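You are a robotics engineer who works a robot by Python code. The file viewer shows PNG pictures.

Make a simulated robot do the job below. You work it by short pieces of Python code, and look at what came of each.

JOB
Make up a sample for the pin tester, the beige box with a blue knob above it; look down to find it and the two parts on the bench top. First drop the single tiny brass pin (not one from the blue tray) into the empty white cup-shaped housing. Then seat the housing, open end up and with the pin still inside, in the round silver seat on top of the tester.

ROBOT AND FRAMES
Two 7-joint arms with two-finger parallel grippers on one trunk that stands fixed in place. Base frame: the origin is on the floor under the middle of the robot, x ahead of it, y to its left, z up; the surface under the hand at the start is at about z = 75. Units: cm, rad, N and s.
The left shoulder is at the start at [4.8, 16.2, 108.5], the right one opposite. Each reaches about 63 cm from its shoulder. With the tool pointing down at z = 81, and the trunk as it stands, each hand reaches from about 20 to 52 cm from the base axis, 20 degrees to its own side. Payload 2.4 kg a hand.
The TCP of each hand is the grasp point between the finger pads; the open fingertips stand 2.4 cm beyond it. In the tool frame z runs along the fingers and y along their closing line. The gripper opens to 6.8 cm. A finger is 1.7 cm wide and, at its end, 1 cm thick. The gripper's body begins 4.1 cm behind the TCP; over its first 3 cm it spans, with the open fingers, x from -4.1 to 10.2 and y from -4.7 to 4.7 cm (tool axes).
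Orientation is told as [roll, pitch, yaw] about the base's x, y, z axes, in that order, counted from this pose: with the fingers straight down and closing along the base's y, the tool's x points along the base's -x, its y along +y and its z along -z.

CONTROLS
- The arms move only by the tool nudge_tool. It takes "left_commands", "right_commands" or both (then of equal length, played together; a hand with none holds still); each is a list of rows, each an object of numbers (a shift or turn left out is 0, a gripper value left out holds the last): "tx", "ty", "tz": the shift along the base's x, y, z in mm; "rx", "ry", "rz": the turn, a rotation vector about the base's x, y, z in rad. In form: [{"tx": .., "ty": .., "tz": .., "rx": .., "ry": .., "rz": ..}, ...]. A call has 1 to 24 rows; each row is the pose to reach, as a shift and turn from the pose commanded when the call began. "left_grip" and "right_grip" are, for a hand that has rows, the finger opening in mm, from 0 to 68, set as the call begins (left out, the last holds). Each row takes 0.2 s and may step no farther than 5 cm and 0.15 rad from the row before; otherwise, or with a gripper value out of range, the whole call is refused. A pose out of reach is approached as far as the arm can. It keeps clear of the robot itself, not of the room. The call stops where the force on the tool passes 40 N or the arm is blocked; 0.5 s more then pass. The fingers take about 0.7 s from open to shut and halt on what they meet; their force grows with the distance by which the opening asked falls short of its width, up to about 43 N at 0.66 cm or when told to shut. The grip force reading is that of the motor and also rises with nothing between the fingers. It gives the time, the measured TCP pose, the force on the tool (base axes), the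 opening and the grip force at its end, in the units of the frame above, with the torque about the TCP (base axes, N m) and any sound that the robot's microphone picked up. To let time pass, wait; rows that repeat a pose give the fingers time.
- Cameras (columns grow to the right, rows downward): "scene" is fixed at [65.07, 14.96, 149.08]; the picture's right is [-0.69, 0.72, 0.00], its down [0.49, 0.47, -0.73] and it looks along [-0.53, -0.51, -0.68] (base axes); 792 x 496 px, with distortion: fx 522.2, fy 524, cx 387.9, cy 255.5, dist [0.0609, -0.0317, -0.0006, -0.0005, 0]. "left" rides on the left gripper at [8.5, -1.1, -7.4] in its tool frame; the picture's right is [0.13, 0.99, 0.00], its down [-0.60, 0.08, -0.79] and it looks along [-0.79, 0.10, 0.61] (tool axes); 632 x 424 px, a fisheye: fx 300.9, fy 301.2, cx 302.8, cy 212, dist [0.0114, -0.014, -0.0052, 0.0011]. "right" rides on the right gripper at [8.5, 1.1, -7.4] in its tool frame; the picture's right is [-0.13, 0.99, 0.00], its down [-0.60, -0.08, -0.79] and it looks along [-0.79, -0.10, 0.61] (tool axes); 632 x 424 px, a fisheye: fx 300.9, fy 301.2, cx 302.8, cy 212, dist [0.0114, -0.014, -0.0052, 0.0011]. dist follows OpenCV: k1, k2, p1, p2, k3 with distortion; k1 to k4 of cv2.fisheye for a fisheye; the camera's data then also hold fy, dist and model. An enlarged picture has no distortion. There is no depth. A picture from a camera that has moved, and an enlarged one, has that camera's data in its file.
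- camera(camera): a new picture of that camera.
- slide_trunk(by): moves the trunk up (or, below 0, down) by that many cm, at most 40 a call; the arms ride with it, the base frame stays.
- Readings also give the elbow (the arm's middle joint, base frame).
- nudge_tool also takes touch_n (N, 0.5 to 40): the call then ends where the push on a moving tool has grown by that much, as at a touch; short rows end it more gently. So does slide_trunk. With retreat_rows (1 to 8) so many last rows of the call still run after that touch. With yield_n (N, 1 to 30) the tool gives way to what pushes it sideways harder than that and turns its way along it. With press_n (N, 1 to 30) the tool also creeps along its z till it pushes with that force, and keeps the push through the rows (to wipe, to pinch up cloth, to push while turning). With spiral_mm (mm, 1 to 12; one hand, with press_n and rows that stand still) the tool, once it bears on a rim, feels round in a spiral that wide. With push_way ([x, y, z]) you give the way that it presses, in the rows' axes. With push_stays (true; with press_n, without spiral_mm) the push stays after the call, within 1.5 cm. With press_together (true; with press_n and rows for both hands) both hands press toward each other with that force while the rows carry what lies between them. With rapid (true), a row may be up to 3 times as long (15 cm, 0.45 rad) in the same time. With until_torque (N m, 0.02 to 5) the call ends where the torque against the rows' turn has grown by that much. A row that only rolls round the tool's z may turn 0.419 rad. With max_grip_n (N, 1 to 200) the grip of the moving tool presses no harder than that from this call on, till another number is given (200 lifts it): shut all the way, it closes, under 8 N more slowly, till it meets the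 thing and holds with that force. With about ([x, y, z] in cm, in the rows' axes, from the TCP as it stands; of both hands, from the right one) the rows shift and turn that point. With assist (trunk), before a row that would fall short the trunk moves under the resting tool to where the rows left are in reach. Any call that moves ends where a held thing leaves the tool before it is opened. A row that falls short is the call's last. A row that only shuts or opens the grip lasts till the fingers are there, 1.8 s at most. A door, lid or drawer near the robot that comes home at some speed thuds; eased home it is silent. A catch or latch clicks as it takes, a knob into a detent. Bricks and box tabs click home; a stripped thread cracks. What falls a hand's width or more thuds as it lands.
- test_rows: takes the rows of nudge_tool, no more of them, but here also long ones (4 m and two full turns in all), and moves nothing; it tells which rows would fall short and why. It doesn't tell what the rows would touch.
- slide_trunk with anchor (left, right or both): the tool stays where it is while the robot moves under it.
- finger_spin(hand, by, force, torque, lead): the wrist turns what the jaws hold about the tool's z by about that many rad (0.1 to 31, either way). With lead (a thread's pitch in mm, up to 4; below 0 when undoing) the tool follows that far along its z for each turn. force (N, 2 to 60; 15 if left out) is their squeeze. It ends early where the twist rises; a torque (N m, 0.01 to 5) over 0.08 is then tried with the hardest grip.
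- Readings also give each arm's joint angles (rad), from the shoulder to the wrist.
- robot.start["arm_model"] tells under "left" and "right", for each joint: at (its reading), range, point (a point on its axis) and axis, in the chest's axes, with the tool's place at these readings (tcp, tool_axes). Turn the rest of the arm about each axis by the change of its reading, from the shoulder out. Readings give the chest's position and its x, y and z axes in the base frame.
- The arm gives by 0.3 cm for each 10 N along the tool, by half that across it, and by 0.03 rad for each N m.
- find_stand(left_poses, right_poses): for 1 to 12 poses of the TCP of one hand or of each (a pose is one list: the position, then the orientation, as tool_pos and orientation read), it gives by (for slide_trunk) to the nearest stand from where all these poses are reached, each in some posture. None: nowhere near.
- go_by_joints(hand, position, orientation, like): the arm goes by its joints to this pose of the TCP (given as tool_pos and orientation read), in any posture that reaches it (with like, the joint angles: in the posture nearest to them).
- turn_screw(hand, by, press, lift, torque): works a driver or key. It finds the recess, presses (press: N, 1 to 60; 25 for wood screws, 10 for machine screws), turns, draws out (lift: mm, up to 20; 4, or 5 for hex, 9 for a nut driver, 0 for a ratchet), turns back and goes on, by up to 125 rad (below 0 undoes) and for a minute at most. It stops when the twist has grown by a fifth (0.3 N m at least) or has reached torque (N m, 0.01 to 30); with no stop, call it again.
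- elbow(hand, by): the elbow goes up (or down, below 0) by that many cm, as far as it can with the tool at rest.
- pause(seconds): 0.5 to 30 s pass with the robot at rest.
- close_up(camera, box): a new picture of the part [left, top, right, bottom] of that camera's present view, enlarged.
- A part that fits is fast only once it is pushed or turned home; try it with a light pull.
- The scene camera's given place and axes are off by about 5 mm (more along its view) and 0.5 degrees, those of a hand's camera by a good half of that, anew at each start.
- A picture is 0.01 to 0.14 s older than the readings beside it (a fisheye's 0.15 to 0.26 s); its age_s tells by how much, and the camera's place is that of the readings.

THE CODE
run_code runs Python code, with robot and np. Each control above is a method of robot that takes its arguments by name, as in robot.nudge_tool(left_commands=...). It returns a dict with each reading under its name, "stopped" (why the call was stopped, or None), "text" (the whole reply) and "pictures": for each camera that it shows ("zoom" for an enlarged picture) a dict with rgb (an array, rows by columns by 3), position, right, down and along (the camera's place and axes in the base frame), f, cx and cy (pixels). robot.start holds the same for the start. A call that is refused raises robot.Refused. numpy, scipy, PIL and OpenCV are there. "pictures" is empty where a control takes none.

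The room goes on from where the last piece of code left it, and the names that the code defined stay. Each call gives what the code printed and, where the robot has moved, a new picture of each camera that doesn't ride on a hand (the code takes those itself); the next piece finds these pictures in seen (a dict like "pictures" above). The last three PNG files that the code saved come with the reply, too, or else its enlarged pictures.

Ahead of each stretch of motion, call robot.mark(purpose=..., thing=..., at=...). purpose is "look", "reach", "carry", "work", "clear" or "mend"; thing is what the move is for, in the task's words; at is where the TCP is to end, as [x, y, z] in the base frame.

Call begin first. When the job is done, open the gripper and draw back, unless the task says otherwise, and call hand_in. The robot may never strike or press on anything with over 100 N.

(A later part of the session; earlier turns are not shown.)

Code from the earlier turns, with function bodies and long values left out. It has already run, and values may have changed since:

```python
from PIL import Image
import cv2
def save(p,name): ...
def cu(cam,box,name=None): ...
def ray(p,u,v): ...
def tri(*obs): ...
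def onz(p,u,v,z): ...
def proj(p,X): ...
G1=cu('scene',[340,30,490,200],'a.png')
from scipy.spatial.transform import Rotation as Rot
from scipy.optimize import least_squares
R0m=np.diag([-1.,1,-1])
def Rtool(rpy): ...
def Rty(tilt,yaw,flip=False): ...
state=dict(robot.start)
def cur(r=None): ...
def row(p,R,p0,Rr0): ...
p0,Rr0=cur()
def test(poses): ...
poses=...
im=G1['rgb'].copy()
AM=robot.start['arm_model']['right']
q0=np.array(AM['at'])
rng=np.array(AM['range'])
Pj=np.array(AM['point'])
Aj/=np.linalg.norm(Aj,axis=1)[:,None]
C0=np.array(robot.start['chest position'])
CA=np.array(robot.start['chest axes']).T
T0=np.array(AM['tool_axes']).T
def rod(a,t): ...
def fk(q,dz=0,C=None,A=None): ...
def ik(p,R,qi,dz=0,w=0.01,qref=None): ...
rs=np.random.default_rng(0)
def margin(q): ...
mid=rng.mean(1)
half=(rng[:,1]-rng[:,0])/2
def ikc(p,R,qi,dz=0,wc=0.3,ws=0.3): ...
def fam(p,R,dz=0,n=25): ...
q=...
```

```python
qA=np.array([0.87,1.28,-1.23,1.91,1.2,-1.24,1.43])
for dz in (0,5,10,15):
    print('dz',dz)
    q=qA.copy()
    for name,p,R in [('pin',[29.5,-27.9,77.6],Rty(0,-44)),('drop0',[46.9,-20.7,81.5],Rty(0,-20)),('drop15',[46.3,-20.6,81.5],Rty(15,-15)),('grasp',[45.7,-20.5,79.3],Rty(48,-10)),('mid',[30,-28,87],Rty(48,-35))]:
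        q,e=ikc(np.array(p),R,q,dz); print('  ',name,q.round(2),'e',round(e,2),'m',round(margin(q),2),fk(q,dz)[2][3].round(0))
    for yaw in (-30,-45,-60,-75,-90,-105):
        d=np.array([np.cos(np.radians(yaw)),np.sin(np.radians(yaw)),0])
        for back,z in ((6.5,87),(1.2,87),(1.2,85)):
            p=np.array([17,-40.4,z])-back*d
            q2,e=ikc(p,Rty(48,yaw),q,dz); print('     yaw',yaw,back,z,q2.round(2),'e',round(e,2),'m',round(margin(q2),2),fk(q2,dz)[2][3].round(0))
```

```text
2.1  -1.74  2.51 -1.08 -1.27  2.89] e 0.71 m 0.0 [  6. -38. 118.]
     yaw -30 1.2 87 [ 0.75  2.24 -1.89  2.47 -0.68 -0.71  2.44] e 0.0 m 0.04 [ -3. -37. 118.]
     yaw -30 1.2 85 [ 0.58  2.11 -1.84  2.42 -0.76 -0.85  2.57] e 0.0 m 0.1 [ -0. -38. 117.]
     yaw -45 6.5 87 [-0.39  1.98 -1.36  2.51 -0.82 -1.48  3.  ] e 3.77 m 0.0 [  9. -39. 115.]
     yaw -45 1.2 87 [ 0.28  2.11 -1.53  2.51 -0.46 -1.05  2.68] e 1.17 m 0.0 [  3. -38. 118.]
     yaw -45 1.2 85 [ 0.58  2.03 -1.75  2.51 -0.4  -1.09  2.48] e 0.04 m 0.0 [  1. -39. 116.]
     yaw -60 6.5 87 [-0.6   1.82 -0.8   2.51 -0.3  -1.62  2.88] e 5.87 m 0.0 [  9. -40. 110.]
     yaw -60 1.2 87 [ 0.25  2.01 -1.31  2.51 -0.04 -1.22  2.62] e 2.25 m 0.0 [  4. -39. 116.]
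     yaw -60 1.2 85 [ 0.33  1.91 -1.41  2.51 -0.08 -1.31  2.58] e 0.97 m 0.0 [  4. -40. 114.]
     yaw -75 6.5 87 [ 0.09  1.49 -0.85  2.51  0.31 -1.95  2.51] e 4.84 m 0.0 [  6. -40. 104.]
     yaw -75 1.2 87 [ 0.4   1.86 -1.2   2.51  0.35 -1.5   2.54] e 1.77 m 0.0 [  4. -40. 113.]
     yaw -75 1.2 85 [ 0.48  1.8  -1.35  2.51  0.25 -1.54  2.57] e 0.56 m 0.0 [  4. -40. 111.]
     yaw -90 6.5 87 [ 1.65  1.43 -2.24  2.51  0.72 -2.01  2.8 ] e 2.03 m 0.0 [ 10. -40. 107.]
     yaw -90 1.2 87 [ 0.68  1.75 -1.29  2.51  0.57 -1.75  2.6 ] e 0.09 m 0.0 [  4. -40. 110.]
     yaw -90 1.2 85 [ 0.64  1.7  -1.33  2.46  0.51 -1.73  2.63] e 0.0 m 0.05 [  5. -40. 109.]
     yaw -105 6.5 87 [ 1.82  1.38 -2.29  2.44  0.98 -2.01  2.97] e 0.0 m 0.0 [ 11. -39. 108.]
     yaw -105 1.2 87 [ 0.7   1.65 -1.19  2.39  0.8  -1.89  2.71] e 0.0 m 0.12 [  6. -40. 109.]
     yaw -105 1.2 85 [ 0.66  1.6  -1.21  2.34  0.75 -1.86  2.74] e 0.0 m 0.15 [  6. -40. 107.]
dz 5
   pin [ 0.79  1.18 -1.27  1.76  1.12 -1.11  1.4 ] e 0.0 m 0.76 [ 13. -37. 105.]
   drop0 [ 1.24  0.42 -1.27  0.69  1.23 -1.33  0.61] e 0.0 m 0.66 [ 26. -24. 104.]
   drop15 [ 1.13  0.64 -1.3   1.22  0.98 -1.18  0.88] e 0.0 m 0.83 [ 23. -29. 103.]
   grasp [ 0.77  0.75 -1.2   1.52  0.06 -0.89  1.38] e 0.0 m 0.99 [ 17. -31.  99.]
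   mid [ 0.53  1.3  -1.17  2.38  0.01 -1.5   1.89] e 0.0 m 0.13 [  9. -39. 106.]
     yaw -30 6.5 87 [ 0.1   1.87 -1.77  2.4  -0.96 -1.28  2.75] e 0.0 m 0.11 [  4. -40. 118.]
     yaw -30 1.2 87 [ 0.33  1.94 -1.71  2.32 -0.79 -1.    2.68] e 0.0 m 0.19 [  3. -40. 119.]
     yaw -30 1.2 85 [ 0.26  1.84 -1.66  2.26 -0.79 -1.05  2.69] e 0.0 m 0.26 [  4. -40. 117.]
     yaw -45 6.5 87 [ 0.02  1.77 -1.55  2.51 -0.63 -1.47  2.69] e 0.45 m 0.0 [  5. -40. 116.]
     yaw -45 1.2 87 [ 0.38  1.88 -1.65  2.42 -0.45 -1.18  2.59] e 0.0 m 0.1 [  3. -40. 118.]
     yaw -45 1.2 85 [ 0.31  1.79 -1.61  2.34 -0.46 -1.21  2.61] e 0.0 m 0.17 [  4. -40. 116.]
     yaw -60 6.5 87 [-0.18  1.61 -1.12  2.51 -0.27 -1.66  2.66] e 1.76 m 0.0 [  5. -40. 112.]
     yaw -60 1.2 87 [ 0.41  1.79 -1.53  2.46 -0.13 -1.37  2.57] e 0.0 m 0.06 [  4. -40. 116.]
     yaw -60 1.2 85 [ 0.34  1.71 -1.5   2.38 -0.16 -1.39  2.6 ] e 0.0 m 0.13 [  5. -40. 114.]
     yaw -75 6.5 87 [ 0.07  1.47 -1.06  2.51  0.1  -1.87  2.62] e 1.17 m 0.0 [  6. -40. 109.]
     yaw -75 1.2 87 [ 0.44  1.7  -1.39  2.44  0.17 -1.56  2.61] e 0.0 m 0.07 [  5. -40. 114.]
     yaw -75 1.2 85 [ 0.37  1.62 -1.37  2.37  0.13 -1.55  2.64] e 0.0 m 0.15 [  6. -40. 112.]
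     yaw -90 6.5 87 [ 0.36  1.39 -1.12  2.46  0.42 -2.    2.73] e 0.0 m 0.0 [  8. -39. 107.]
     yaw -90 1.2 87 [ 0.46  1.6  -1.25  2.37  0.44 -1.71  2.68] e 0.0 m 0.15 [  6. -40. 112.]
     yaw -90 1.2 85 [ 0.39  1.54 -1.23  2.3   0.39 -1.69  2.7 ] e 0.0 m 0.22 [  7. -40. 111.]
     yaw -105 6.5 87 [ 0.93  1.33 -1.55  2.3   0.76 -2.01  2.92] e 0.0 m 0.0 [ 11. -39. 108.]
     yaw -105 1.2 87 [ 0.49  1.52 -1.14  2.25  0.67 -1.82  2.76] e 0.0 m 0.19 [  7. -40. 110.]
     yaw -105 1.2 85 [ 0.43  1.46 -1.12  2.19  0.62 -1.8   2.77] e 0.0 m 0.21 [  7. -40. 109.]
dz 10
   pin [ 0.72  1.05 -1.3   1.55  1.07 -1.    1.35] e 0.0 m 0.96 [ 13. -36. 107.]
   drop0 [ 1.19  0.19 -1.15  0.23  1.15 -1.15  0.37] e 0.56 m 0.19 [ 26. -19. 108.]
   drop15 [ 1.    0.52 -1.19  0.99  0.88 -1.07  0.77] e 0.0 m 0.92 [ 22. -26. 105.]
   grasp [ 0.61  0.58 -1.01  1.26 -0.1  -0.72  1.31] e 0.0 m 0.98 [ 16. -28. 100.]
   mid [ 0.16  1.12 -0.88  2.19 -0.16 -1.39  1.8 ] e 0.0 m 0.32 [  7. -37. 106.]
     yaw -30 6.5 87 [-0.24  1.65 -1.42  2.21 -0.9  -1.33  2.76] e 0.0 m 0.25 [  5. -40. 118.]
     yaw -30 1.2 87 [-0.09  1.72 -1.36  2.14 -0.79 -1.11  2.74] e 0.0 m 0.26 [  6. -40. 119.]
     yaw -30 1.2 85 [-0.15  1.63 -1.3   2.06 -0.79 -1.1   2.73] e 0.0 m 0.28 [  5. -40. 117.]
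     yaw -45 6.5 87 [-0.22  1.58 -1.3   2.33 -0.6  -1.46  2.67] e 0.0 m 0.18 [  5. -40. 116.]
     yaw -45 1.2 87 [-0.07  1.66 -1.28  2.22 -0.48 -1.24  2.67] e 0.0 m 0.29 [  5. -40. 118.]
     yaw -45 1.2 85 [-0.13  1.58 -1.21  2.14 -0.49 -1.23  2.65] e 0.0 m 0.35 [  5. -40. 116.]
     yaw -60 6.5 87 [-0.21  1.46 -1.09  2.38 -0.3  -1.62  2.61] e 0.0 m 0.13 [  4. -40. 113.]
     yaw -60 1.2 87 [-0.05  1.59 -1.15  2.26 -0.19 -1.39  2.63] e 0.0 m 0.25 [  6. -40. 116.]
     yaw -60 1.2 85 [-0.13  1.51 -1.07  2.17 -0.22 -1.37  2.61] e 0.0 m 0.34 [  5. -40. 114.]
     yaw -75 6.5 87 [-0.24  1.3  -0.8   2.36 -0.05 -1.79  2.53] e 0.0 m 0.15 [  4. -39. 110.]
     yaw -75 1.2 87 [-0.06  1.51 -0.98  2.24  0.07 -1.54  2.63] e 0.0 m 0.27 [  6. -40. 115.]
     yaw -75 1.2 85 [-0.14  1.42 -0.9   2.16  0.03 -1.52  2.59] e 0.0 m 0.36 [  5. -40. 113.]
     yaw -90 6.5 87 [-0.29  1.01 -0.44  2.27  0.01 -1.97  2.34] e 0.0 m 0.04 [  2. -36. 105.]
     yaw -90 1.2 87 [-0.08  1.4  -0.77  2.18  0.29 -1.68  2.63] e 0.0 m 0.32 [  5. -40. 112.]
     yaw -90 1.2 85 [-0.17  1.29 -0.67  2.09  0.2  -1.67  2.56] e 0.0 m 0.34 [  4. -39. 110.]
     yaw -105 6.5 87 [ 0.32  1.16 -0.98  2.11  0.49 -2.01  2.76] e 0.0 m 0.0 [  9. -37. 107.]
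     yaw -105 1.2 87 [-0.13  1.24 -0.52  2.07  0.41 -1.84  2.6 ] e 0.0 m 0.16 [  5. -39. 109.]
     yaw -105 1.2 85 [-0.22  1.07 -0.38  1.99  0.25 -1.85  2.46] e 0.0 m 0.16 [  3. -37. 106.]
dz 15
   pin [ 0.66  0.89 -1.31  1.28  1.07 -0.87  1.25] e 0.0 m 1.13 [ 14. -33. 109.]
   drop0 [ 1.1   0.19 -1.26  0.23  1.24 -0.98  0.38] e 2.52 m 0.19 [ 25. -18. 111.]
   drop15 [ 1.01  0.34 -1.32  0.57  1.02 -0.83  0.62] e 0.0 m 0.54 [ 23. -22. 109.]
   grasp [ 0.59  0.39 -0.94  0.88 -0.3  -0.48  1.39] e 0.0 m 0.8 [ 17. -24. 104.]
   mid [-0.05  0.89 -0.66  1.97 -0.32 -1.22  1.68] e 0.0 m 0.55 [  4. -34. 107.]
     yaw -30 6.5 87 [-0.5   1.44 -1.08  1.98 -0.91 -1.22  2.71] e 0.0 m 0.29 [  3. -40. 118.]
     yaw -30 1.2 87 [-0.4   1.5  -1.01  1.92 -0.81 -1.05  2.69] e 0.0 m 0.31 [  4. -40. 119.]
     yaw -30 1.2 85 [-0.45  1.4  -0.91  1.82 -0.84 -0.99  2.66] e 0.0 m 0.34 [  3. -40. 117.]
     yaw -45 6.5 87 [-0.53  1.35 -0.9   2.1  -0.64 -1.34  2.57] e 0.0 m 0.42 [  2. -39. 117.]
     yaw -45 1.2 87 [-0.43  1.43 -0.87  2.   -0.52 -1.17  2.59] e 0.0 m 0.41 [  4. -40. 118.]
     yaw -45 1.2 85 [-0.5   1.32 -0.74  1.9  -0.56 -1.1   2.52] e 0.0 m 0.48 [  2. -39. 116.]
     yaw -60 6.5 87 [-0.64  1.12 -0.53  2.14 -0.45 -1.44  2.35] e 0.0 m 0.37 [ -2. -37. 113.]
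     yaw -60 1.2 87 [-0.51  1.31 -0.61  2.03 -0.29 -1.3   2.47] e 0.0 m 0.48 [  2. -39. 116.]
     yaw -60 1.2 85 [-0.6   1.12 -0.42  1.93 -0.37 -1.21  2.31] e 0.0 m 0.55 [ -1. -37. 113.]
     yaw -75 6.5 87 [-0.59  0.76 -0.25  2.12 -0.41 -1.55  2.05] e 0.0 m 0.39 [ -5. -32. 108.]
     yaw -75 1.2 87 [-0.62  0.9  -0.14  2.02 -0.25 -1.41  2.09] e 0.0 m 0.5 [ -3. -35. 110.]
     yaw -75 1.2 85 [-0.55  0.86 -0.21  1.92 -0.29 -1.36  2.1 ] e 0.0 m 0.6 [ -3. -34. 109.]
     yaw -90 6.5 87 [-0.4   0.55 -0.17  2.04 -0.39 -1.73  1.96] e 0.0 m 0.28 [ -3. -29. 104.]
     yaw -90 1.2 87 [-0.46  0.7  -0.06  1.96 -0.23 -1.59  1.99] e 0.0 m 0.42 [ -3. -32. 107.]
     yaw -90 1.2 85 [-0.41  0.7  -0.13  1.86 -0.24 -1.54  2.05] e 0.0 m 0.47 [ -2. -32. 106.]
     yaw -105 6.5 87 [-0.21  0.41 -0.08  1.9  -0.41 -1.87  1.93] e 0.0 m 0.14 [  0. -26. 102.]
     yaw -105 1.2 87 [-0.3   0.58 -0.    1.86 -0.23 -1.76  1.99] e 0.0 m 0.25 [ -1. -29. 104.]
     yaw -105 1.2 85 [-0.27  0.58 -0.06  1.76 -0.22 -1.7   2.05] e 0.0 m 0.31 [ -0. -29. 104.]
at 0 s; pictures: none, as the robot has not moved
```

```python
from scipy.spatial.transform import Slerp
def segd(a,b,c,d,n=15):
    s=np.linspace(0,1,n)[:,None]; P=a+(b-a)*s; Q=c+(d-c)*s
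    return np.min(np.linalg.norm(P[:,None]-Q[None],axis=2))
OBS=[(np.array([16.9,-40.7,103.3]),np.array([16.9,-40.7,103.6]),1.9),(np.array([17,-40.5,89.]),np.array([17,-40.5,103.]),0.4),(np.array([16.6,-40.1,96.2]),np.array([22.5,-46,96.2]),1.7),(np.array([22.3,-45.7,80]),np.array([22.3,-45.7,96.]),1.1)]
def clear(q,dz=0,C=None,A=None):
    p,R,pts=fk(q,dz,C,A)
    segs=[(pts[1],pts[3],5),(pts[3],pts[5],4.5),(pts[5],p-8*R[:,2],4.2)]
    return min(segd(a,b,c,d)-r-r2 for a,b,r in segs for c,d,r2 in OBS)
def jac(q,dz):
    p,R,_=fk(q,dz); J=np.zeros((6,7))
    for i in range(7):
        dq=q.copy(); dq[i]+=1e-5; p2,R2,_=fk(dq,dz); J[:3,i]=(p2-p)/1e-5; J[3:,i]=Rot.from_matrix(R2@R.T).as_rotvec()/1e-5
    return p,R,J
def track(q,pa,Ra,pb,Rb,dz,n=12):
    sl=Slerp([0,1],Rot.from_matrix([Ra,Rb])); cm=99;mm=9
    for s in np.linspace(0,1,n+1)[1:]:
        p=pa+(pb-pa)*s; R=sl(s).as_matrix()
        for it in range(3):
            pp,RR,J=jac(q,dz); e=np.r_[p-pp,Rot.from_matrix(R@RR.T).as_rotvec()]
            q=q+np.linalg.pinv(J)@e
        cm=min(cm,clear(q,dz)); mm=min(mm,margin(q))
    return q,cm,mm
def ikel(p,R,qi,el,dz=0):
    def f(q):
        pp,RR,pts=fk(q,dz); return np.r_[5*(pp-p),100*Rot.from_matrix(RR@R.T).as_rotvec(),0.05*(pts[3]-el)]
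    s=least_squares(f,np.clip(qi,rng[:,0]+1e-3,rng[:,1]-1e-3),bounds=(rng[:,0],rng[:,1]))
    return s.x
def u(yaw): return np.array([np.cos(np.radians(yaw)),np.sin(np.radians(yaw)),0])
def simulate(el,dz0,dz1,yawS,flip=True,tg=68):
    seat=np.array([17,-40.4,0]); H=np.array([46.9,-20.7,0]); Z=np.array([0,0,1.])
    W=[('above',np.array([29.5,-27.9,85]),Rty(0,-44,flip),dz0),('pin',np.array([29.5,-27.9,77.6]),Rty(0,-44,flip),dz0),('lift',np.array([31,-27,83]),Rty(0,-44,flip),dz0),('overH',H+84*Z,Rty(10,-20,flip),dz0),('drop',H+81.5*Z,Rty(10,-20,flip),dz0),('pre',H+83*Z-4*u(-20),Rty(tg,-20,flip),dz0),('grasp',H+78.6*Z-0.8*u(-20),Rty(tg,-20,flip),dz0),('up',H+(78.6+max(8,dz1-dz0))*Z-0.8*u(-20),Rty(tg,-20,flip),dz1),('mid',np.array([31,-29,86.5]),Rty(tg,(yawS-20)/2,flip),dz1),('preS',seat+86.5*Z-6.5*u(yawS),Rty(tg,yawS,flip),dz1),('overS',seat+86.5*Z-0.8*u(yawS),Rty(tg,yawS,flip),dz1),('S',seat+84.4*Z-0.8*u(yawS),Rty(tg,yawS,flip),dz1),('out',seat+87*Z-8*u(yawS),Rty(tg,yawS,flip),dz1)]
    qi=np.array([0.6,0.9,-0.6,1.9,0.9,-1.6,-1.8 if flip else 1.3])
    q=ikel(W[0][1],W[0][2],qi,np.array(el),dz0); print('start',q.round(2),fk(q,dz0)[2][3].round(0),round(clear(q,dz0),1))
    qs=q.copy()
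    for a,b in zip(W[:-1],W[1:]):
        q,cm,mm=track(q,a[1]+(b[3]-a[3])*Z,a[2],b[1],b[2],b[3]); P=fk(q,b[3])[2]
        print('  %6s'%b[0],q.round(2),'clr %.1f m %.2f'%(cm,mm),'el',P[3].round(0),'wr',P[5].round(0))
    return qs
np.set_printoptions(suppress=True,linewidth=150)
simulate([9,-32,92],0,10,-75)
simulate([9,-32,92],0,10,-50)
simulate([10,-28,97],8,8,-75)
```

```text
start [ 0.28  0.87 -0.03  2.06  0.99 -2.01 -1.94] [ 10. -35.  94.] 1.3
     pin [ 0.16  0.8  -0.12  1.91  0.82 -1.76 -2.04] clr 1.4 m 0.02 el [  8. -33.  92.] wr [ 30. -28.  94.]
    lift [ 0.33  0.81 -0.12  1.98  0.91 -1.96 -1.97] clr 2.2 m 0.05 el [ 11. -33.  93.] wr [ 31. -27. 100.]
   overH [ 0.99  0.46 -0.59  1.25  0.65 -1.72 -2.46] clr 2.3 m 0.05 el [ 23. -26.  96.] wr [ 44. -20. 100.]
    drop [ 0.96  0.44 -0.6   1.2   0.63 -1.64 -2.47] clr 9.2 m 0.30 el [ 23. -25.  95.] wr [ 44. -20.  98.]
     pre [ 0.4   0.64 -0.77  1.92 -0.47 -1.23 -1.81] clr 5.5 m 0.39 el [ 12. -29.  90.] wr [ 29. -14.  89.]
   grasp [ 0.46  0.56 -0.79  1.6  -0.54 -1.02 -1.7 ] clr 6.9 m 0.62 el [ 14. -27.  89.] wr [ 32. -15.  85.]
      up [ 0.46  0.56 -0.79  1.6  -0.54 -1.02 -1.7 ] clr 6.6 m 0.91 el [ 14. -27.  99.] wr [ 32. -15.  95.]
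     mid [-0.03  0.72 -0.64  1.95 -0.73 -1.49 -1.39] clr 6.4 m 0.52 el [  4. -31.  99.] wr [ 21. -18.  93.]
    preS [-0.51  0.77 -0.45  2.14 -0.75 -1.85 -1.05] clr 9.2 m 0.15 el [ -4. -32. 103.] wr [ 11. -19.  93.]
   overS [-0.56  0.91 -0.29  2.06 -0.58 -1.7  -0.99] clr 3.7 m 0.17 el [ -3. -35. 105.] wr [ 13. -25.  93.]
       S [-0.51  0.86 -0.34  1.95 -0.61 -1.64 -0.96] clr 3.7 m 0.32 el [ -3. -34. 104.] wr [ 13. -25.  91.]
     out [-0.5   0.74 -0.49  2.18 -0.8  -1.9  -1.08] clr 4.4 m 0.10 el [ -4. -32. 102.] wr [ 11. -18.  93.]
start [ 0.28  0.87 -0.03  2.06  0.99 -2.01 -1.94] [ 10. -35.  94.] 1.3
     pin [ 0.16  0.8  -0.12  1.91  0.82 -1.76 -2.04] clr 1.4 m 0.02 el [  8. -33.  92.] wr [ 30. -28.  94.]
    lift [ 0.33  0.81 -0.12  1.98  0.91 -1.96 -1.97] clr 2.2 m 0.05 el [ 11. -33.  93.] wr [ 31. -27. 100.]
   overH [ 0.99  0.46 -0.59  1.25  0.65 -1.72 -2.46] clr 2.3 m 0.05 el [ 23. -26.  96.] wr [ 44. -20. 100.]
    drop [ 0.96  0.44 -0.6   1.2   0.63 -1.64 -2.47] clr 9.2 m 0.30 el [ 23. -25.  95.] wr [ 44. -20.  98.]
     pre [ 0.4   0.64 -0.77  1.92 -0.47 -1.23 -1.81] clr 5.5 m 0.39 el [ 12. -29.  90.] wr [ 29. -14.  89.]
   grasp [ 0.46  0.56 -0.79  1.6  -0.54 -1.02 -1.7 ] clr 6.9 m 0.62 el [ 14. -27.  89.] wr [ 32. -15.  85.]
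      up [ 0.46  0.56 -0.79  1.6  -0.54 -1.02 -1.7 ] clr 6.6 m 0.91 el [ 14. -27.  99.] wr [ 32. -15.  95.]
     mid [-0.1   0.88 -0.66  2.   -0.74 -1.3  -1.33] clr 5.9 m 0.52 el [  3. -34. 102.] wr [ 18. -20.  93.]
    preS [-0.77  1.12 -0.6   2.14 -0.93 -1.64 -0.73] clr 8.1 m 0.37 el [ -3. -37. 109.] wr [  3. -24.  93.]
   overS [-0.73  1.25 -0.5   2.05 -0.76 -1.51 -0.66] clr 3.7 m 0.38 el [ -0. -39. 111.] wr [  7. -28.  93.]
       S [-0.66  1.15 -0.54  1.95 -0.81 -1.44 -0.68] clr 3.7 m 0.43 el [ -1. -38. 109.] wr [  7. -28.  91.]
     out [-0.79  1.1  -0.63  2.17 -0.97 -1.68 -0.75] clr 4.4 m 0.32 el [ -4. -37. 109.] wr [  2. -22.  93.]
start [ 0.14  0.52  0.1   1.9   0.55 -1.93 -2.29] [  8. -28.  96.] 5.9
     pin [ 0.11  0.46  0.02  1.64  0.46 -1.64 -2.36] clr 5.9 m 0.10 el [  7. -27.  95.] wr [ 30. -28.  94.]
    lift [ 0.2   0.48  0.03  1.79  0.5  -1.86 -2.3 ] clr 6.6 m 0.15 el [  9. -27.  96.] wr [ 31. -27. 100.]
   overH [ 0.84  0.27 -0.36  1.02  0.35 -1.51 -2.65] clr 7.0 m 0.16 el [ 22. -22. 101.] wr [ 44. -20. 100.]
    drop [ 0.84  0.25 -0.37  0.9   0.34 -1.4  -2.67] clr 12.8 m 0.34 el [ 22. -21. 101.] wr [ 44. -20.  98.]
     pre [ 0.17  0.29 -0.43  1.57 -0.82 -0.8  -1.86] clr 10.1 m 0.39 el [  8. -22.  93.] wr [ 29. -14.  89.]
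   grasp [ 0.32  0.21 -0.42  1.14 -1.05 -0.61 -1.58] clr 13.4 m 0.61 el [ 12. -20.  94.] wr [ 32. -15.  85.]
      up [ 0.28  0.33 -0.41  1.6  -0.63 -0.85 -2.01] clr 11.5 m 0.62 el [ 11. -23.  94.] wr [ 32. -15.  93.]
     mid [-0.24  0.34 -0.18  2.04 -0.89 -1.19 -1.79] clr 11.7 m 0.47 el [ -1. -24.  94.] wr [ 21. -18.  93.]
    preS [-0.68  0.21  0.02  2.24 -1.04 -1.39 -1.5 ] clr 9.2 m 0.27 el [-10. -21.  98.] wr [ 11. -19.  93.]
   overS [-0.64  0.33  0.19  2.16 -0.84 -1.31 -1.52] clr 3.7 m 0.28 el [ -9. -25.  98.] wr [ 13. -25.  93.]
       S [-0.61  0.32  0.16  2.05 -0.88 -1.26 -1.45] clr 3.7 m 0.37 el [ -8. -24.  98.] wr [ 13. -25.  91.]
     out [-0.7   0.18 -0.03  2.28 -1.1  -1.41 -1.51] clr 4.4 m 0.24 el [-11. -21.  98.] wr [ 11. -18.  93.]
at 0 s; pictures: none, as the robot has not moved
```

```python
def rpy(R): return [float(x) for x in Rot.from_matrix(R@R0m.T).as_euler('xyz')]
def P6(p,R): return [float(x) for x in p]+rpy(R)
seat=np.array([17,-40.4,0]); H=np.array([46.9,-20.7,0]); Z=np.array([0,0,1.])
r=robot.find_stand(right_poses=[P6([29.5,-27.9,77.6],Rty(0,-44,True)),P6(H+81.5*Z,Rty(10,-20,True)),P6(H+78.6*Z-0.8*u(-20),Rty(68,-20,True)),P6(seat+86.5*Z-6.5*u(-65),Rty(68,-65,True)),P6(seat+84.4*Z-0.8*u(-65),Rty(68,-65,True))])
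print(r['text'])
qs=simulate([10,-28,98],10,10,-65)
qT=ikel(np.array([29.5,-27.9,86]),Rty(0,-44,True),qs,np.array([9,-30,99]),10); print(qT.round(2),fk(qT,10)[2][3])
for s in np.linspace(0,1,11):
    q=q0+(qT-q0)*s; p,R,pts=fk(q,10)
    print(round(s,1),p.round(1),'z',R[:,2].round(2),'cam',(p+R@[9.5,1.2,-8.1]).round(0),'el',pts[3].round(0),'clr',round(clear(q,10),1))
```

```text
by: None
start [ 0.13  0.5   0.08  1.84  0.52 -1.85 -2.31] [  8. -28.  98.] 6.3
     pin [ 0.12  0.44  0.    1.55  0.44 -1.56 -2.39] clr 6.3 m 0.18 el [  7. -27.  97.] wr [ 30. -28.  94.]
    lift [ 0.18  0.46  0.02  1.72  0.47 -1.78 -2.32] clr 6.8 m 0.23 el [  9. -27.  97.] wr [ 31. -27. 100.]
   overH [ 0.84  0.25 -0.35  0.92  0.33 -1.42 -2.67] clr 7.4 m 0.24 el [ 22. -21. 103.] wr [ 44. -20. 100.]
    drop [ 0.86  0.22 -0.36  0.77  0.32 -1.3  -2.69] clr 13.3 m 0.31 el [ 23. -21. 103.] wr [ 44. -20.  98.]
     pre [ 0.16  0.23 -0.39  1.46 -0.92 -0.71 -1.79] clr 10.8 m 0.37 el [  8. -21.  95.] wr [ 29. -14.  89.]
   grasp [ 0.36  0.16 -0.4   0.98 -1.24 -0.55 -1.4 ] clr 14.3 m 0.57 el [ 13. -19.  96.] wr [ 32. -15.  85.]
      up [ 0.26  0.27 -0.37  1.5  -0.72 -0.76 -1.97] clr 12.6 m 0.57 el [ 11. -22.  96.] wr [ 32. -15.  93.]
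     mid [-0.29  0.31 -0.14  1.97 -0.92 -1.01 -1.76] clr 12.8 m 0.54 el [ -2. -23.  96.] wr [ 20. -19.  93.]
    preS [-0.81  0.2   0.07  2.17 -1.11 -1.11 -1.38] clr 9.1 m 0.34 el [-12. -21. 102.] wr [  8. -21.  93.]
   overS [-0.72  0.33  0.2   2.08 -0.9  -1.06 -1.44] clr 3.7 m 0.35 el [-10. -25. 102.] wr [ 10. -26.  93.]
       S [-0.68  0.31  0.17  1.97 -0.97 -1.02 -1.37] clr 3.7 m 0.43 el [-10. -24. 101.] wr [ 10. -26.  91.]
     out [-0.84  0.17  0.03  2.2  -1.16 -1.13 -1.38] clr 4.4 m 0.31 el [-13. -20. 103.] wr [  7. -19.  93.]
[ 0.13  0.61  0.01  1.87  0.63 -1.83 -2.2 ] [  7.68689453 -30.04097728  98.90448969]
0.0 [ 20.8 -24.9 121.9] z [ 0. -0. -1.] cam [ 11. -24. 130.] el [  3. -36. 132.] clr 22.3
0.1 [ 23.2 -27.3 119.8] z [ 0.05  0.02 -1.  ] cam [ 13. -29. 127.] el [  4. -38. 129.] clr 20.3
0.2 [ 25.4 -29.3 117.2] z [ 0.09  0.03 -1.  ] cam [ 16. -33. 124.] el [  5. -39. 126.] clr 17.6
0.3 [ 27.4 -31.  114.1] z [ 0.12  0.05 -0.99] cam [ 19. -37. 121.] el [  7. -40. 122.] clr 14.4
0.4 [ 29.  -32.3 110.5] z [ 0.14  0.05 -0.99] cam [ 22. -40. 117.] el [  7. -40. 118.] clr 10.8
0.5 [ 30.2 -33.  106.5] z [ 0.14  0.05 -0.99] cam [ 25. -42. 113.] el [  8. -40. 115.] clr 7.3
0.6 [ 31.  -33.2 102.3] z [ 0.13  0.05 -0.99] cam [ 27. -43. 110.] el [  8. -39. 111.] clr 4.0
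0.7 [ 31.3 -32.8  98. ] z [ 0.11  0.04 -0.99] cam [ 30. -43. 106.] el [  9. -37. 108.] clr 1.3
0.8 [ 31.1 -31.8  93.7] z [ 0.08  0.03 -1.  ] cam [ 32. -41. 102.] el [  9. -35. 104.] clr 0.6
0.9 [ 30.5 -30.1  89.7] z [ 0.05  0.02 -1.  ] cam [ 34. -39.  98.] el [  8. -33. 101.] clr 2.3
1.0 [ 29.5 -27.9  86. ] z [ 0.  0. -1.] cam [ 36. -35.  94.] el [  8. -30.  99.] clr 5.4
at 0 s; pictures: scene
```

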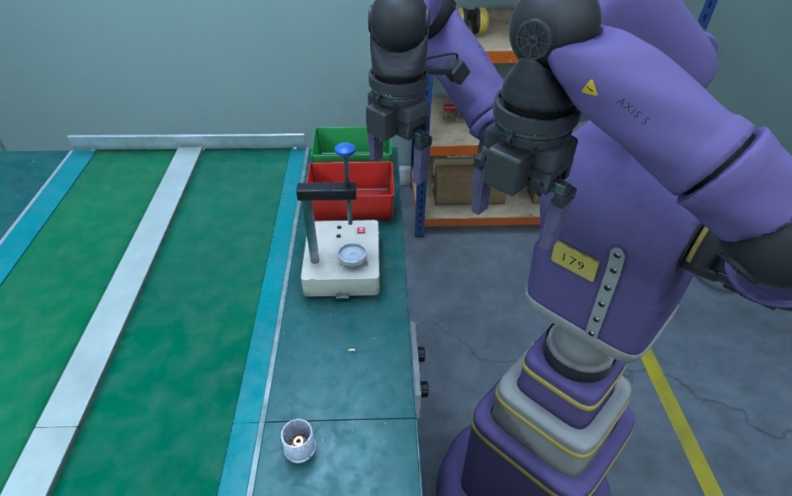

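```python
def fs(*poses):
    r=robot.find_stand(right_poses=[P6(p,R) for p,R in poses]); return r.get('by')
pinP=([29.5,-27.9,77.6],Rty(0,-44,True))
print('pin',fs(pinP))
for t in (0,10,20): print('drop',t,fs((H+81.5*Z,Rty(t,-20,True))))
print('grasp',fs((H+78.6*Z-0.8*u(-20),Rty(68,-20,True))))
for y in (-30,-45,-65,-80,-95,-110,-125):
    print('yaw',y,'up: pre',fs((seat+86.5*Z-6.5*u(y),Rty(68,y,True))),'seat',fs((seat+84.4*Z-0.8*u(y),Rty(68,y,True))),
      '| down: pre',fs((seat+87*Z-6.5*u(y),Rty(48,y))),'seat',fs((seat+85*Z-1.2*u(y),Rty(48,y))))
```

```text
pin 0.0
drop 0 -20.0
drop 10 -20.0
drop 20 -10.0
grasp 0.0
yaw -30 up: pre 0.0 seat 0.0 | down: pre 10.0 seat 0.0
yaw -45 up: pre 10.0 seat 0.0 | down: pre 10.0 seat 0.0
yaw -65 up: pre 10.0 seat 0.0 | down: pre 10.0 seat 10.0
yaw -80 up: pre 10.0 seat 0.0 | down: pre 10.0 seat 0.0
yaw -95 up: pre 0.0 seat 0.0 | down: pre 10.0 seat 0.0
yaw -110 up: pre 0.0 seat 0.0 | down: pre 0.0 seat 0.0
yaw -125 up: pre 0.0 seat 0.0 | down: pre 0.0 seat 0.0
at 0 s; pictures: scene
```

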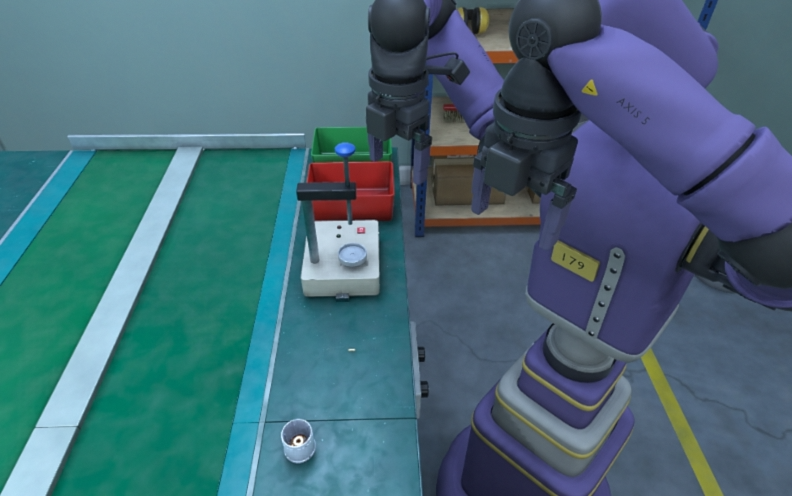

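```python
for fl in (True,False):
  for y in (0,-20,-44):
    print(fl,y,[ (t,fs((H+81.5*Z,Rty(t,y,fl)))) for t in (0,10,20,30,40)])
print([(x,fs(([x,-20.7,81.5],Rty(0,-20,True)))) for x in (36,38,40,42,44,46)])
print(robot.find_stand(right_poses=[P6(H+81.5*Z,Rty(10,-20,True))]))
```

```text
True 0 [(0, -20.0), (10, -20.0), (20, -10.0), (30, 0.0), (40, 0.0)]
True -20 [(0, -20.0), (10, -20.0), (20, -10.0), (30, 0.0), (40, 0.0)]
True -44 [(0, -20.0), (10, -20.0), (20, -10.0), (30, -10.0), (40, 0.0)]
False 0 [(0, -20.0), (10, -20.0), (20, -10.0), (30, 0.0), (40, 0.0)]
False -20 [(0, -20.0), (10, -20.0), (20, -10.0), (30, 0.0), (40, 0.0)]
False -44 [(0, -20.0), (10, -20.0), (20, -10.0), (30, -10.0), (40, 0.0)]
[(36, 0.0), (38, 0.0), (40, 0.0), (42, -10.0), (44, -20.0), (46, -20.0)]
{'stopped': None, 'text': 'by: -20.0', 'by': -20.0, 'pictures': {}}
at 0 s; pictures: scene
```

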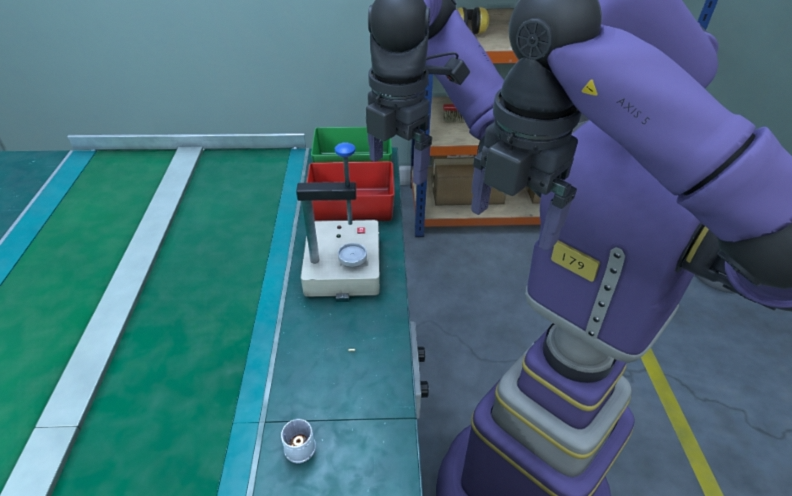

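```python
def show(r):
    global state
    state=r
    print('stopped:',r['stopped'])
    for k in ('t','right_tool_pos','right_orientation','right_contact_force','right_ft_torque','right_grip_width','right_grasp_force','right_joint angles','right_elbow','chest position','chest axes'):
        if k in r: print(k,r[k])
    extra=[l for l in r['text'].split('\n') if not l.startswith(('left_','right_','t:','chest','trunk travel'))]
    print(extra)
robot.mark(purpose='reach',thing='tiny brass pin',at=[29.5,-27.9,77.7])
r=robot.slide_trunk(by=8); show(r)
```

```text
stopped: None
t 1.5
right_tool_pos [21.19, -25.06, 119.69]
right_orientation [0.001, 0.003, -0.001]
right_contact_force [-0.1, -1.1, 0.5]
right_ft_torque [-0.01, -0.03, -0.01]
right_grip_width 6.79
right_grasp_force 0.1
right_joint angles [0.358, 2.175, 0.304, 2.094, 2.395, -1.738, 0.6]
right_elbow [2.36, -35.54, 130.93]
chest position [2.2, -0.18, 116.66]
chest axes [[0.9971, 0.0002, -0.0755], [0.0, 1.0, 0.002], [0.0755, -0.002, 0.9971]]
[]
at 2 s; pictures: scene
```

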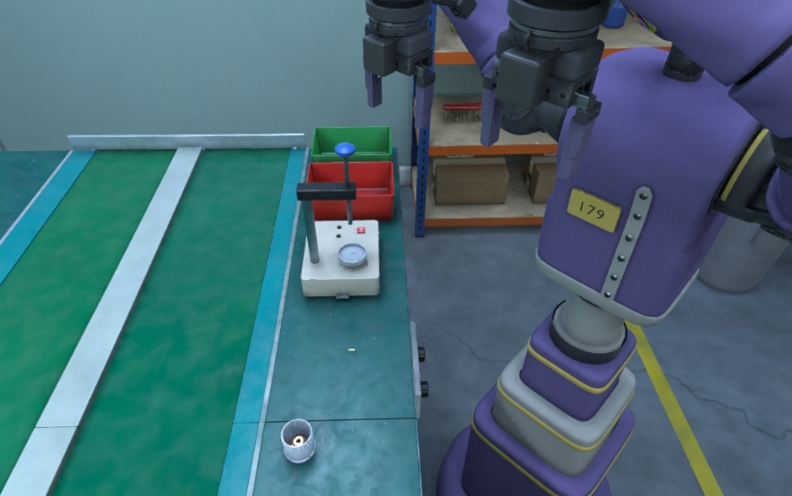

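```python
C0=np.array(state['chest position']); CA=np.array(state['chest axes']).T
qn=np.array(state['right_joint angles']); print(fk(qn)[0],state['right_tool_pos'])
Rt1=cu('right',[60,0,240,130],'a.png')
def jpath(qT,verbose=False):
    cm=99
    for s in np.linspace(0,1,21):
        q=qn+(qT-qn)*s; p,R,pts=fk(q); c=clear(q); cm=min(cm,c)
        if verbose and round(s*20)%2==0: print(round(s,1),p.round(1),'z',R[:,2].round(2),'cam',(p+R@[9.5,1.2,-8.1]).round(0),'el',pts[3].round(0),'clr',round(c,1))
    return cm
for p,t,y in [([29.5,-27.9,86],0,-44),([30,-24,88],8,-44),([30,-22,90],12,-44),([30,-21,92],15,-44),([31,-19,94],20,-44),([28,-22,90],15,-44)]:
    for el in ([8,-27,96],[8,-22,94]):
        R=Rty(t,y,True); qT=ikel(np.array(p,float),R,np.array([0.13,0.5,0.08,1.84,0.52,-1.85,-2.31]),np.array(el))
        q2,cm,mm=track(qT,np.array(p,float),R,np.array([29.5,-27.9,83]),Rty(0,-44,True),0)
        q3,cm3,mm3=track(q2,np.array([29.5,-27.9,83]),Rty(0,-44,True),np.array([29.5,-27.9,77.6]),Rty(0,-44,True),0)
        print(p,t,qT.round(2),'el',fk(qT)[2][3].round(0),'jclr %.1f  then clr %.1f m %.2f'%(jpath(qT),min(cm,cm3),min(mm,mm3)),q3.round(2),fk(q3)[2][3].round(0))
```

```text
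[ 20.86611897 -24.77079335 119.8578489 ] [21.19, -25.06, 119.69]
[29.5, -27.9, 86] 0 [ 0.17  0.47  0.13  1.87  0.49 -1.99 -2.35] el [  8. -27.  96.] jclr 0.3  then clr 6.6 m 0.02 [ 0.12  0.41  0.06  1.59  0.41 -1.65 -2.42] [  7. -26.  95.]
[29.5, -27.9, 86] 0 [ 0.17  0.44  0.15  1.87  0.46 -2.01 -2.38] el [  9. -27.  95.] jclr 0.3  then clr 6.9 m 0.01 [ 0.12  0.38  0.08  1.59  0.38 -1.66 -2.45] [  7. -25.  95.]
[30, -24, 88] 8 [ 0.17  0.48 -0.05  2.07  0.43 -2.01 -2.13] el [  8. -27.  96.] jclr 1.1  then clr 5.9 m 0.02 [ 0.11  0.48 -0.01  1.59  0.48 -1.62 -2.35] [  7. -27.  95.]
[30, -24, 88] 8 [ 0.17  0.48 -0.05  2.07  0.43 -2.01 -2.13] el [  8. -27.  96.] jclr 1.1  then clr 5.9 m 0.02 [ 0.11  0.48 -0.01  1.59  0.48 -1.62 -2.35] [  7. -27.  95.]
[30, -22, 90] 12 [ 0.25  0.63 -0.26  2.17  0.53 -2.01 -1.87] el [ 10. -30.  98.] jclr 1.5  then clr 4.2 m 0.03 [ 0.13  0.63 -0.19  1.59  0.63 -1.53 -2.21] [  8. -30.  97.]
[30, -22, 90] 12 [ 0.25  0.63 -0.26  2.17  0.53 -2.01 -1.87] el [ 10. -30.  98.] jclr 1.5  then clr 4.2 m 0.03 [ 0.13  0.63 -0.19  1.59  0.63 -1.53 -2.21] [  8. -30.  97.]
[30, -21, 92] 15 [ 0.38  0.76 -0.43  2.25  0.64 -2.01 -1.67] el [ 11. -32. 100.] jclr 1.4  then clr 3.1 m 0.04 [ 0.18  0.76 -0.36  1.59  0.76 -1.44 -2.1 ] [  8. -32.  99.]
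[30, -21, 92] 15 [ 0.38  0.76 -0.43  2.25  0.64 -2.01 -1.67] el [ 11. -32. 100.] jclr 1.4  then clr 3.1 m 0.04 [ 0.18  0.76 -0.36  1.59  0.76 -1.44 -2.1 ] [  8. -32.  99.]
[31, -19, 94] 20 [ 0.65  0.82 -0.74  2.27  0.7  -2.01 -1.44] el [ 15. -33. 103.] jclr -0.0  then clr 0.7 m 0.06 [ 0.33  0.93 -0.68  1.59  0.92 -1.29 -1.96] [ 10. -34. 102.]
[31, -19, 94] 20 [ 0.65  0.82 -0.74  2.27  0.7  -2.01 -1.44] el [ 15. -33. 103.] jclr -0.0  then clr 0.7 m 0.06 [ 0.33  0.93 -0.68  1.59  0.92 -1.29 -1.96] [ 10. -34. 102.]
[28, -22, 90] 15 [ 0.14  0.65 -0.24  2.29  0.46 -2.01 -1.84] el [  8. -30.  97.] jclr 2.1  then clr 4.3 m 0.03 [ 0.13  0.62 -0.18  1.59  0.62 -1.54 -2.22] [  8. -30.  97.]
[28, -22, 90] 15 [ 0.14  0.65 -0.24  2.29  0.46 -2.01 -1.84] el [  8. -30.  97.] jclr 2.1  then clr 4.3 m 0.03 [ 0.13  0.62 -0.18  1.59  0.62 -1.54 -2.22] [  8. -30.  97.]
at 2 s; pictures: a.png
```

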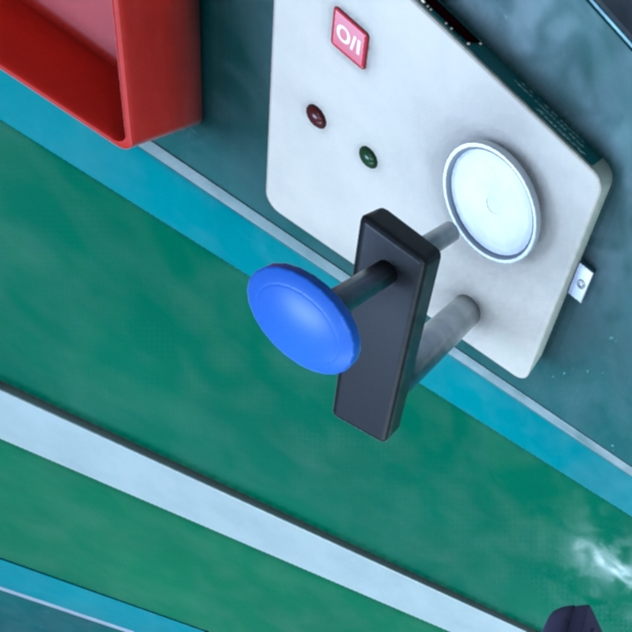

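```python
import time
from scipy.optimize import minimize
def segseg(a,b,c,d):
    s=np.linspace(0,1,12)[:,None]; P=a+(b-a)*s; v=d-c; t=np.clip((P-c)@v/(v@v),0,1)[:,None]
    return np.min(np.linalg.norm(P-c-t*v,axis=1))
def clear(q,dz=0,C=None,A=None):
    p,R,pts=fk(q,dz,C,A); cam=p+R@[9.5,1.2,-8.1]
    segs=[(pts[1],pts[3],5),(pts[3],pts[5],4.5),(pts[5],p-8*R[:,2],4.2),(cam,p-9*R[:,2],2.2)]
    return min(segseg(a,b,c,d)-r-r2 for a,b,r in segs for c,d,r2 in OBS)
pinA=np.array([29.5,-27.9,82.]); RA=Rty(0,-44,True)
res=[]; t0=time.time()
while time.time()-t0<40:
    p=rs.uniform([22,-28,82],[42,-12,96]); t=rs.uniform(0,45); y=rs.uniform(-70,0)
    R=Rty(t,y,True); el=np.array([8,rs.uniform(-28,-12),92.])
    qT=ikel(p,R,np.array([0.13,0.4,0.08,1.84,0.4,-1.7,-2.31]),el)
    if np.linalg.norm(fk(qT)[0]-p)>0.1 or margin(qT)<0.08: continue
    c=jpath(qT)
    if c<2.5: continue
    q2,cm,mm=track(qT,p,R,pinA,RA,0,n=6)
    res.append((c,cm,mm,np.linalg.norm(p-pinA),p,t,y,qT,q2))
res=[x for x in res if x[2]>0.05]
res.sort(key=lambda x:-(min(x[0],x[1],5)-0.15*x[3]-0.01*x[5]))
for x in res[:14]: print('jclr %.1f clr %.1f m %.2f d %.1f'%x[:4],x[4].round(1),'t %.0f y %.0f'%x[5:7],x[7].round(2),fk(x[7])[2][3].round(0),'->',x[8].round(2),fk(x[8])[2][3].round(0))
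```

```text
jclr 3.0 clr 6.7 m 0.16 d 7.2 [ 24.3 -27.5  86.9] t 38 y -37 [-0.47  0.43  0.08  2.42 -0.09 -1.42 -2.24] [ -5. -26.  97.] -> [ 0.13  0.45  0.09  1.75  0.45 -1.83 -2.38] [  8. -27.  95.]
jclr 2.8 clr 8.2 m 0.12 d 9.1 [ 30.2 -24.4  90.3] t 38 y -18 [-0.19  0.37  0.09  2.39  0.11 -1.52 -2.66] [  1. -25.  94.] -> [ 0.15  0.31  0.21  1.75  0.3  -1.88 -2.52] [  8. -24.  94.]
jclr 2.5 clr 9.0 m 0.10 d 8.5 [ 27.9 -21.3  87.1] t 42 y -25 [-0.35  0.15 -0.05  2.37 -0.27 -1.31 -2.58] [ -4. -20.  94.] -> [ 0.17  0.22  0.29  1.75  0.19 -1.91 -2.62] [  9. -22.  94.]
jclr 2.8 clr 6.6 m 0.18 d 12.4 [ 23.  -17.7  84.8] t 16 y -5 [-0.26  0.52 -0.21  2.4   0.26 -1.67 -2.53] [ -1. -28.  96.] -> [ 0.12  0.46  0.08  1.75  0.47 -1.82 -2.36] [  8. -27.  95.]
jclr 3.0 clr 4.6 m 0.16 d 15.0 [ 22.9 -14.6  84.3] t 23 y -3 [-0.2   0.66 -0.52  2.42  0.09 -1.53 -2.29] [  1. -30.  97.] -> [ 0.13  0.65 -0.1   1.75  0.66 -1.71 -2.19] [  7. -30.  98.]
at 2 s; pictures: none, as the robot has not moved
```

```python
def torso(q):
    p,R,pts=fk(q); cam=p+R@[9.5,1.2,-8.1]
    T=(np.array([1,0,80.]),np.array([2,0,122.]))
    a=min(segseg(pts[3],pts[5],*T)-4.5,segseg(pts[5],p,*T)-4.5,segseg(cam,p,*T)-2)-12
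    Lh=(np.array([27.4,-3.8,124.]),np.array([27.4,-3.8,142.]))
    b=min(segseg(pts[3],pts[5],*Lh)-4.5,segseg(pts[5],p,*Lh)-4.5,segseg(cam,p,*Lh)-2)-6
    return min(a,b,p[2]-82)
qP=ikel(pinA,RA,np.array([0.13,0.45,0.09,1.75,0.45,-1.83,-2.38]),np.array([8,-25,94.])); print(qP.round(2))
def evalvia(qT,n=12):
    cs=[];ts=[];L=0;pp=fk(qn)[0]
    for qa,qb,m in ((qn,qT,n),(qT,qP,5)):
        for s in np.linspace(0,1,m+1)[1:]:
            q=qa+(qb-qa)*s; cs.append(clear(q)); ts.append(torso(q)); p=fk(q)[0]; L+=np.linalg.norm(p-pp); pp=p
    return min(cs),min(ts),L
def cost(qT,want):
    c,t,L=evalvia(qT)
    return 8*max(0,want-c)+8*max(0,4-t)+0.3*L+2*np.abs(qT-qP).sum()+100*max(0,0.12-margin(qT))
t0=time.time()
for x0 in (res[0][7],res[3][7],np.array([0.2,0.1,0.1,1.9,0.2,-1.7,-2.3])):
    s=minimize(cost,x0,args=(5.0,),method='Nelder-Mead',options=dict(maxfev=700,adaptive=True,initial_simplex=np.vstack([x0,x0+0.25*np.eye(7)*np.array([-1,-1,1,-1,-1,1,1])])))
    p,R,pts=fk(s.x); print(s.x.round(2),np.round(evalvia(s.x),1),p.round(1),R[:,2].round(2),'el',pts[3].round(0),round(time.time()-t0))
```

```text
[ 0.14  0.35  0.17  1.75  0.35 -1.87 -2.47]
[-0.22  0.35  0.7   2.4   0.91 -1.84 -2.48] [ 3.5  0.  41.7] [ 24.3 -28.1  93.4] [ 0.45  0.19 -0.87] el [ -1. -26.  95.] 30
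[-0.31  1.    0.22  2.39  0.46 -1.73 -2.48] [ 3.9  0.  45.3] [ 26.6 -33.8  94.3] [ 0.34 -0.44 -0.83] el [  2. -37. 104.] 64
[-0.39  0.57  0.36  2.39  0.42 -1.49 -2.47] [ 3.4  0.  43.9] [ 26.5 -30.6  90.6] [ 0.49 -0.2  -0.84] el [ -3. -30.  98.] 111
at 2 s; pictures: none, as the robot has not moved
```

```python
def clears(q):
    p,R,pts=fk(q); cam=p+R@[9.5,1.2,-8.1]
    segs=[(pts[1],pts[3],5),(pts[3],pts[5],4.5),(pts[5],p-8*R[:,2],4.2),(cam,p-9*R[:,2],2.2)]
    return np.array([min(segseg(a,b,c,d)-r-r2 for c,d,r2 in OBS) for a,b,r in segs])
def torso(q):
    p,R,pts=fk(q); cam=p+R@[9.5,1.2,-8.1]
    T=(np.array([1,0,80.]),np.array([2,0,122.]))
    return min(segseg(pts[3],pts[5],*T)-4.5,segseg(pts[5],p,*T)-4.5,segseg(cam,p,*T)-2)-12
def pr(qa,qb,n=10):
    for s in np.linspace(0,1,n+1):
        q=qa+(qb-qa)*s; p,R,pts=fk(q)
        print(round(s,1),p.round(0),'el',pts[3].round(0),'wr',pts[5].round(0),'cam',(p+R@[9.5,1.2,-8.1]).round(0),clears(q).round(1),round(torso(q),1))
pr(qn,res[0][7]); print()
pr(qn,np.array([-0.7,0.2,0.0,2.4,0,-1.3,-2.3])); print()
pr(qn,np.array([0.9,0.1,0.1,1.2,0.2,-1.8,-2.5]))
```

```text
0.0 [ 21. -25. 120.] el [  2. -35. 131.] wr [ 21. -25. 136.] cam [ 11. -24. 128.] [21.7 24.9 23.2 25.7] 12.1
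0.1 [ 24. -27. 116.] el [  4. -38. 127.] wr [ 23. -27. 132.] cam [ 14. -29. 124.] [19.2 20.6 19.2 19.4] 17.0
0.2 [ 26. -29. 112.] el [  6. -39. 123.] wr [ 24. -28. 128.] cam [ 17. -33. 119.] [15.8 16.1 15.6 13.1] 19.4
0.3 [ 28. -30. 107.] el [  6. -40. 119.] wr [ 25. -29. 124.] cam [ 20. -36. 114.] [12.  11.6 12.6  8. ] 20.1
0.4 [ 29. -30. 103.] el [  6. -40. 115.] wr [ 25. -29. 119.] cam [ 22. -38. 110.] [ 8.5  7.5 10.5  4.8] 20.4
0.5 [ 30. -30.  99.] el [  6. -39. 110.] wr [ 25. -29. 115.] cam [ 25. -39. 106.] [6.4 4.3 9.4 4.4] 19.8
0.6 [ 30. -30.  95.] el [  4. -38. 106.] wr [ 24. -28. 110.] cam [ 26. -38. 104.] [6.3 3.  9.  5.5] 18.4
0.7 [ 29. -29.  92.] el [  2. -36. 103.] wr [ 22. -27. 107.] cam [ 27. -37. 101.] [8.4 4.2 8.9 6.8] 16.4
0.8 [ 28. -28.  90.] el [ -0. -33. 100.] wr [ 20. -25. 104.] cam [ 27. -35. 100.] [11.7  6.9  9.4  7.7] 13.8
0.9 [ 26. -28.  88.] el [ -3. -30.  98.] wr [ 18. -23. 102.] cam [ 27. -33.  99.] [15.   9.9  9.8  8.8] 10.8
1.0 [ 24. -27.  87.] el [ -5. -26.  97.] wr [ 16. -21. 100.] cam [ 26. -30.  99.] [19.  12.4 10.4  9.9] 7.7

0.0 [ 21. -25. 120.] el [  2. -35. 131.] wr [ 21. -25. 136.] cam [ 11. -24. 128.] [21.7 24.9 23.2 25.7] 12.1
0.1 [ 24. -27. 115.] el [  4. -38. 127.] wr [ 23. -27. 132.] cam [ 14. -29. 123.] [18.7 19.9 18.6 18.8] 17.2
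0.2 [ 26. -28. 110.] el [  6. -39. 122.] wr [ 25. -29. 126.] cam [ 17. -33. 117.] [14.7 14.6 14.5 11.6] 19.9
0.3 [ 27. -29. 104.] el [  6. -40. 117.] wr [ 26. -29. 121.] cam [ 20. -36. 111.] [10.4  9.5 11.2  5.5] 20.7
0.4 [ 27. -28.  99.] el [  6. -40. 112.] wr [ 25. -29. 115.] cam [ 22. -37. 105.] [7.2 5.1 9.4 2.2] 20.5
0.5 [ 27. -27.  94.] el [  4. -39. 108.] wr [ 24. -29. 110.] cam [ 23. -37. 100.] [6.5 2.7 8.8 3.7] 19.1
0.6 [ 26. -26.  89.] el [  2. -36. 104.] wr [ 22. -27. 105.] cam [ 24. -36.  96.] [8.8 3.8 8.4 4.1] 16.8
0.7 [ 24. -24.  86.] el [ -1. -33. 100.] wr [ 20. -25. 102.] cam [ 24. -34.  93.] [12.8  7.1  9.6  5.9] 13.7
0.8 [ 22. -22.  83.] el [ -4. -30.  98.] wr [ 17. -23.  99.] cam [ 23. -31.  92.] [16.9 10.2 11.3  7.7] 10.1
0.9 [ 19. -21.  82.] el [ -8. -26.  98.] wr [ 14. -21.  97.] cam [ 22. -29.  91.] [20.7 13.5 13.7  9.7] 6.3
1.0 [ 17. -20.  81.] el [-11. -21.  98.] wr [ 11. -18.  96.] cam [ 20. -26.  91.] [23.  16.5 16.4 11.9] 2.7

0.0 [ 21. -25. 120.] el [  2. -35. 131.] wr [ 21. -25. 136.] cam [ 11. -24. 128.] [21.7 24.9 23.2 25.7] 12.1
0.1 [ 24. -28. 120.] el [  3. -38. 127.] wr [ 21. -29. 136.] cam [ 13. -30. 126.] [19.1 20.8 21.4 21. ] 18.2
0.2 [ 27. -32. 119.] el [  4. -40. 122.] wr [ 22. -34. 135.] cam [ 16. -36. 123.] [15.5 16.2 19.4 16.2] 22.1
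0.3 [ 30. -35. 117.] el [  6. -40. 118.] wr [ 23. -37. 132.] cam [ 19. -41. 120.] [11.  11.5 17.3 12.5] 23.7
0.4 [ 33. -37. 114.] el [  8. -40. 114.] wr [ 25. -40. 128.] cam [ 23. -44. 117.] [ 6.3  6.8 15.5 10.8] 23.7
0.5 [ 36. -38. 111.] el [ 11. -38. 110.] wr [ 28. -41. 124.] cam [ 27. -47. 113.] [ 2.   2.5 14.4 11.1] 22.7
0.6 [ 40. -38. 106.] el [ 14. -36. 107.] wr [ 31. -40. 120.] cam [ 32. -47. 109.] [-0.3  0.1 14.6 12.4] 21.2
0.7 [ 42. -35. 102.] el [ 17. -32. 104.] wr [ 34. -38. 116.] cam [ 37. -46. 106.] [ 1.5  1.8 15.6 13.8] 19.2
0.8 [ 45. -31.  98.] el [ 19. -28. 103.] wr [ 38. -34. 113.] cam [ 42. -42. 104.] [ 5.8  6.2 18.  17.8] 16.9
0.9 [ 47. -26.  96.] el [ 22. -24. 102.] wr [ 41. -29. 111.] cam [ 48. -36. 103.] [10.7 11.2 22.1 23.9] 14.5
1.0 [ 48. -19.  94.] el [ 23. -19. 102.] wr [ 44. -22. 110.] cam [ 52. -28. 102.] [15.6 16.3 27.4 31. ] 12.1
at 2 s; pictures: none, as the robot has not moved
```

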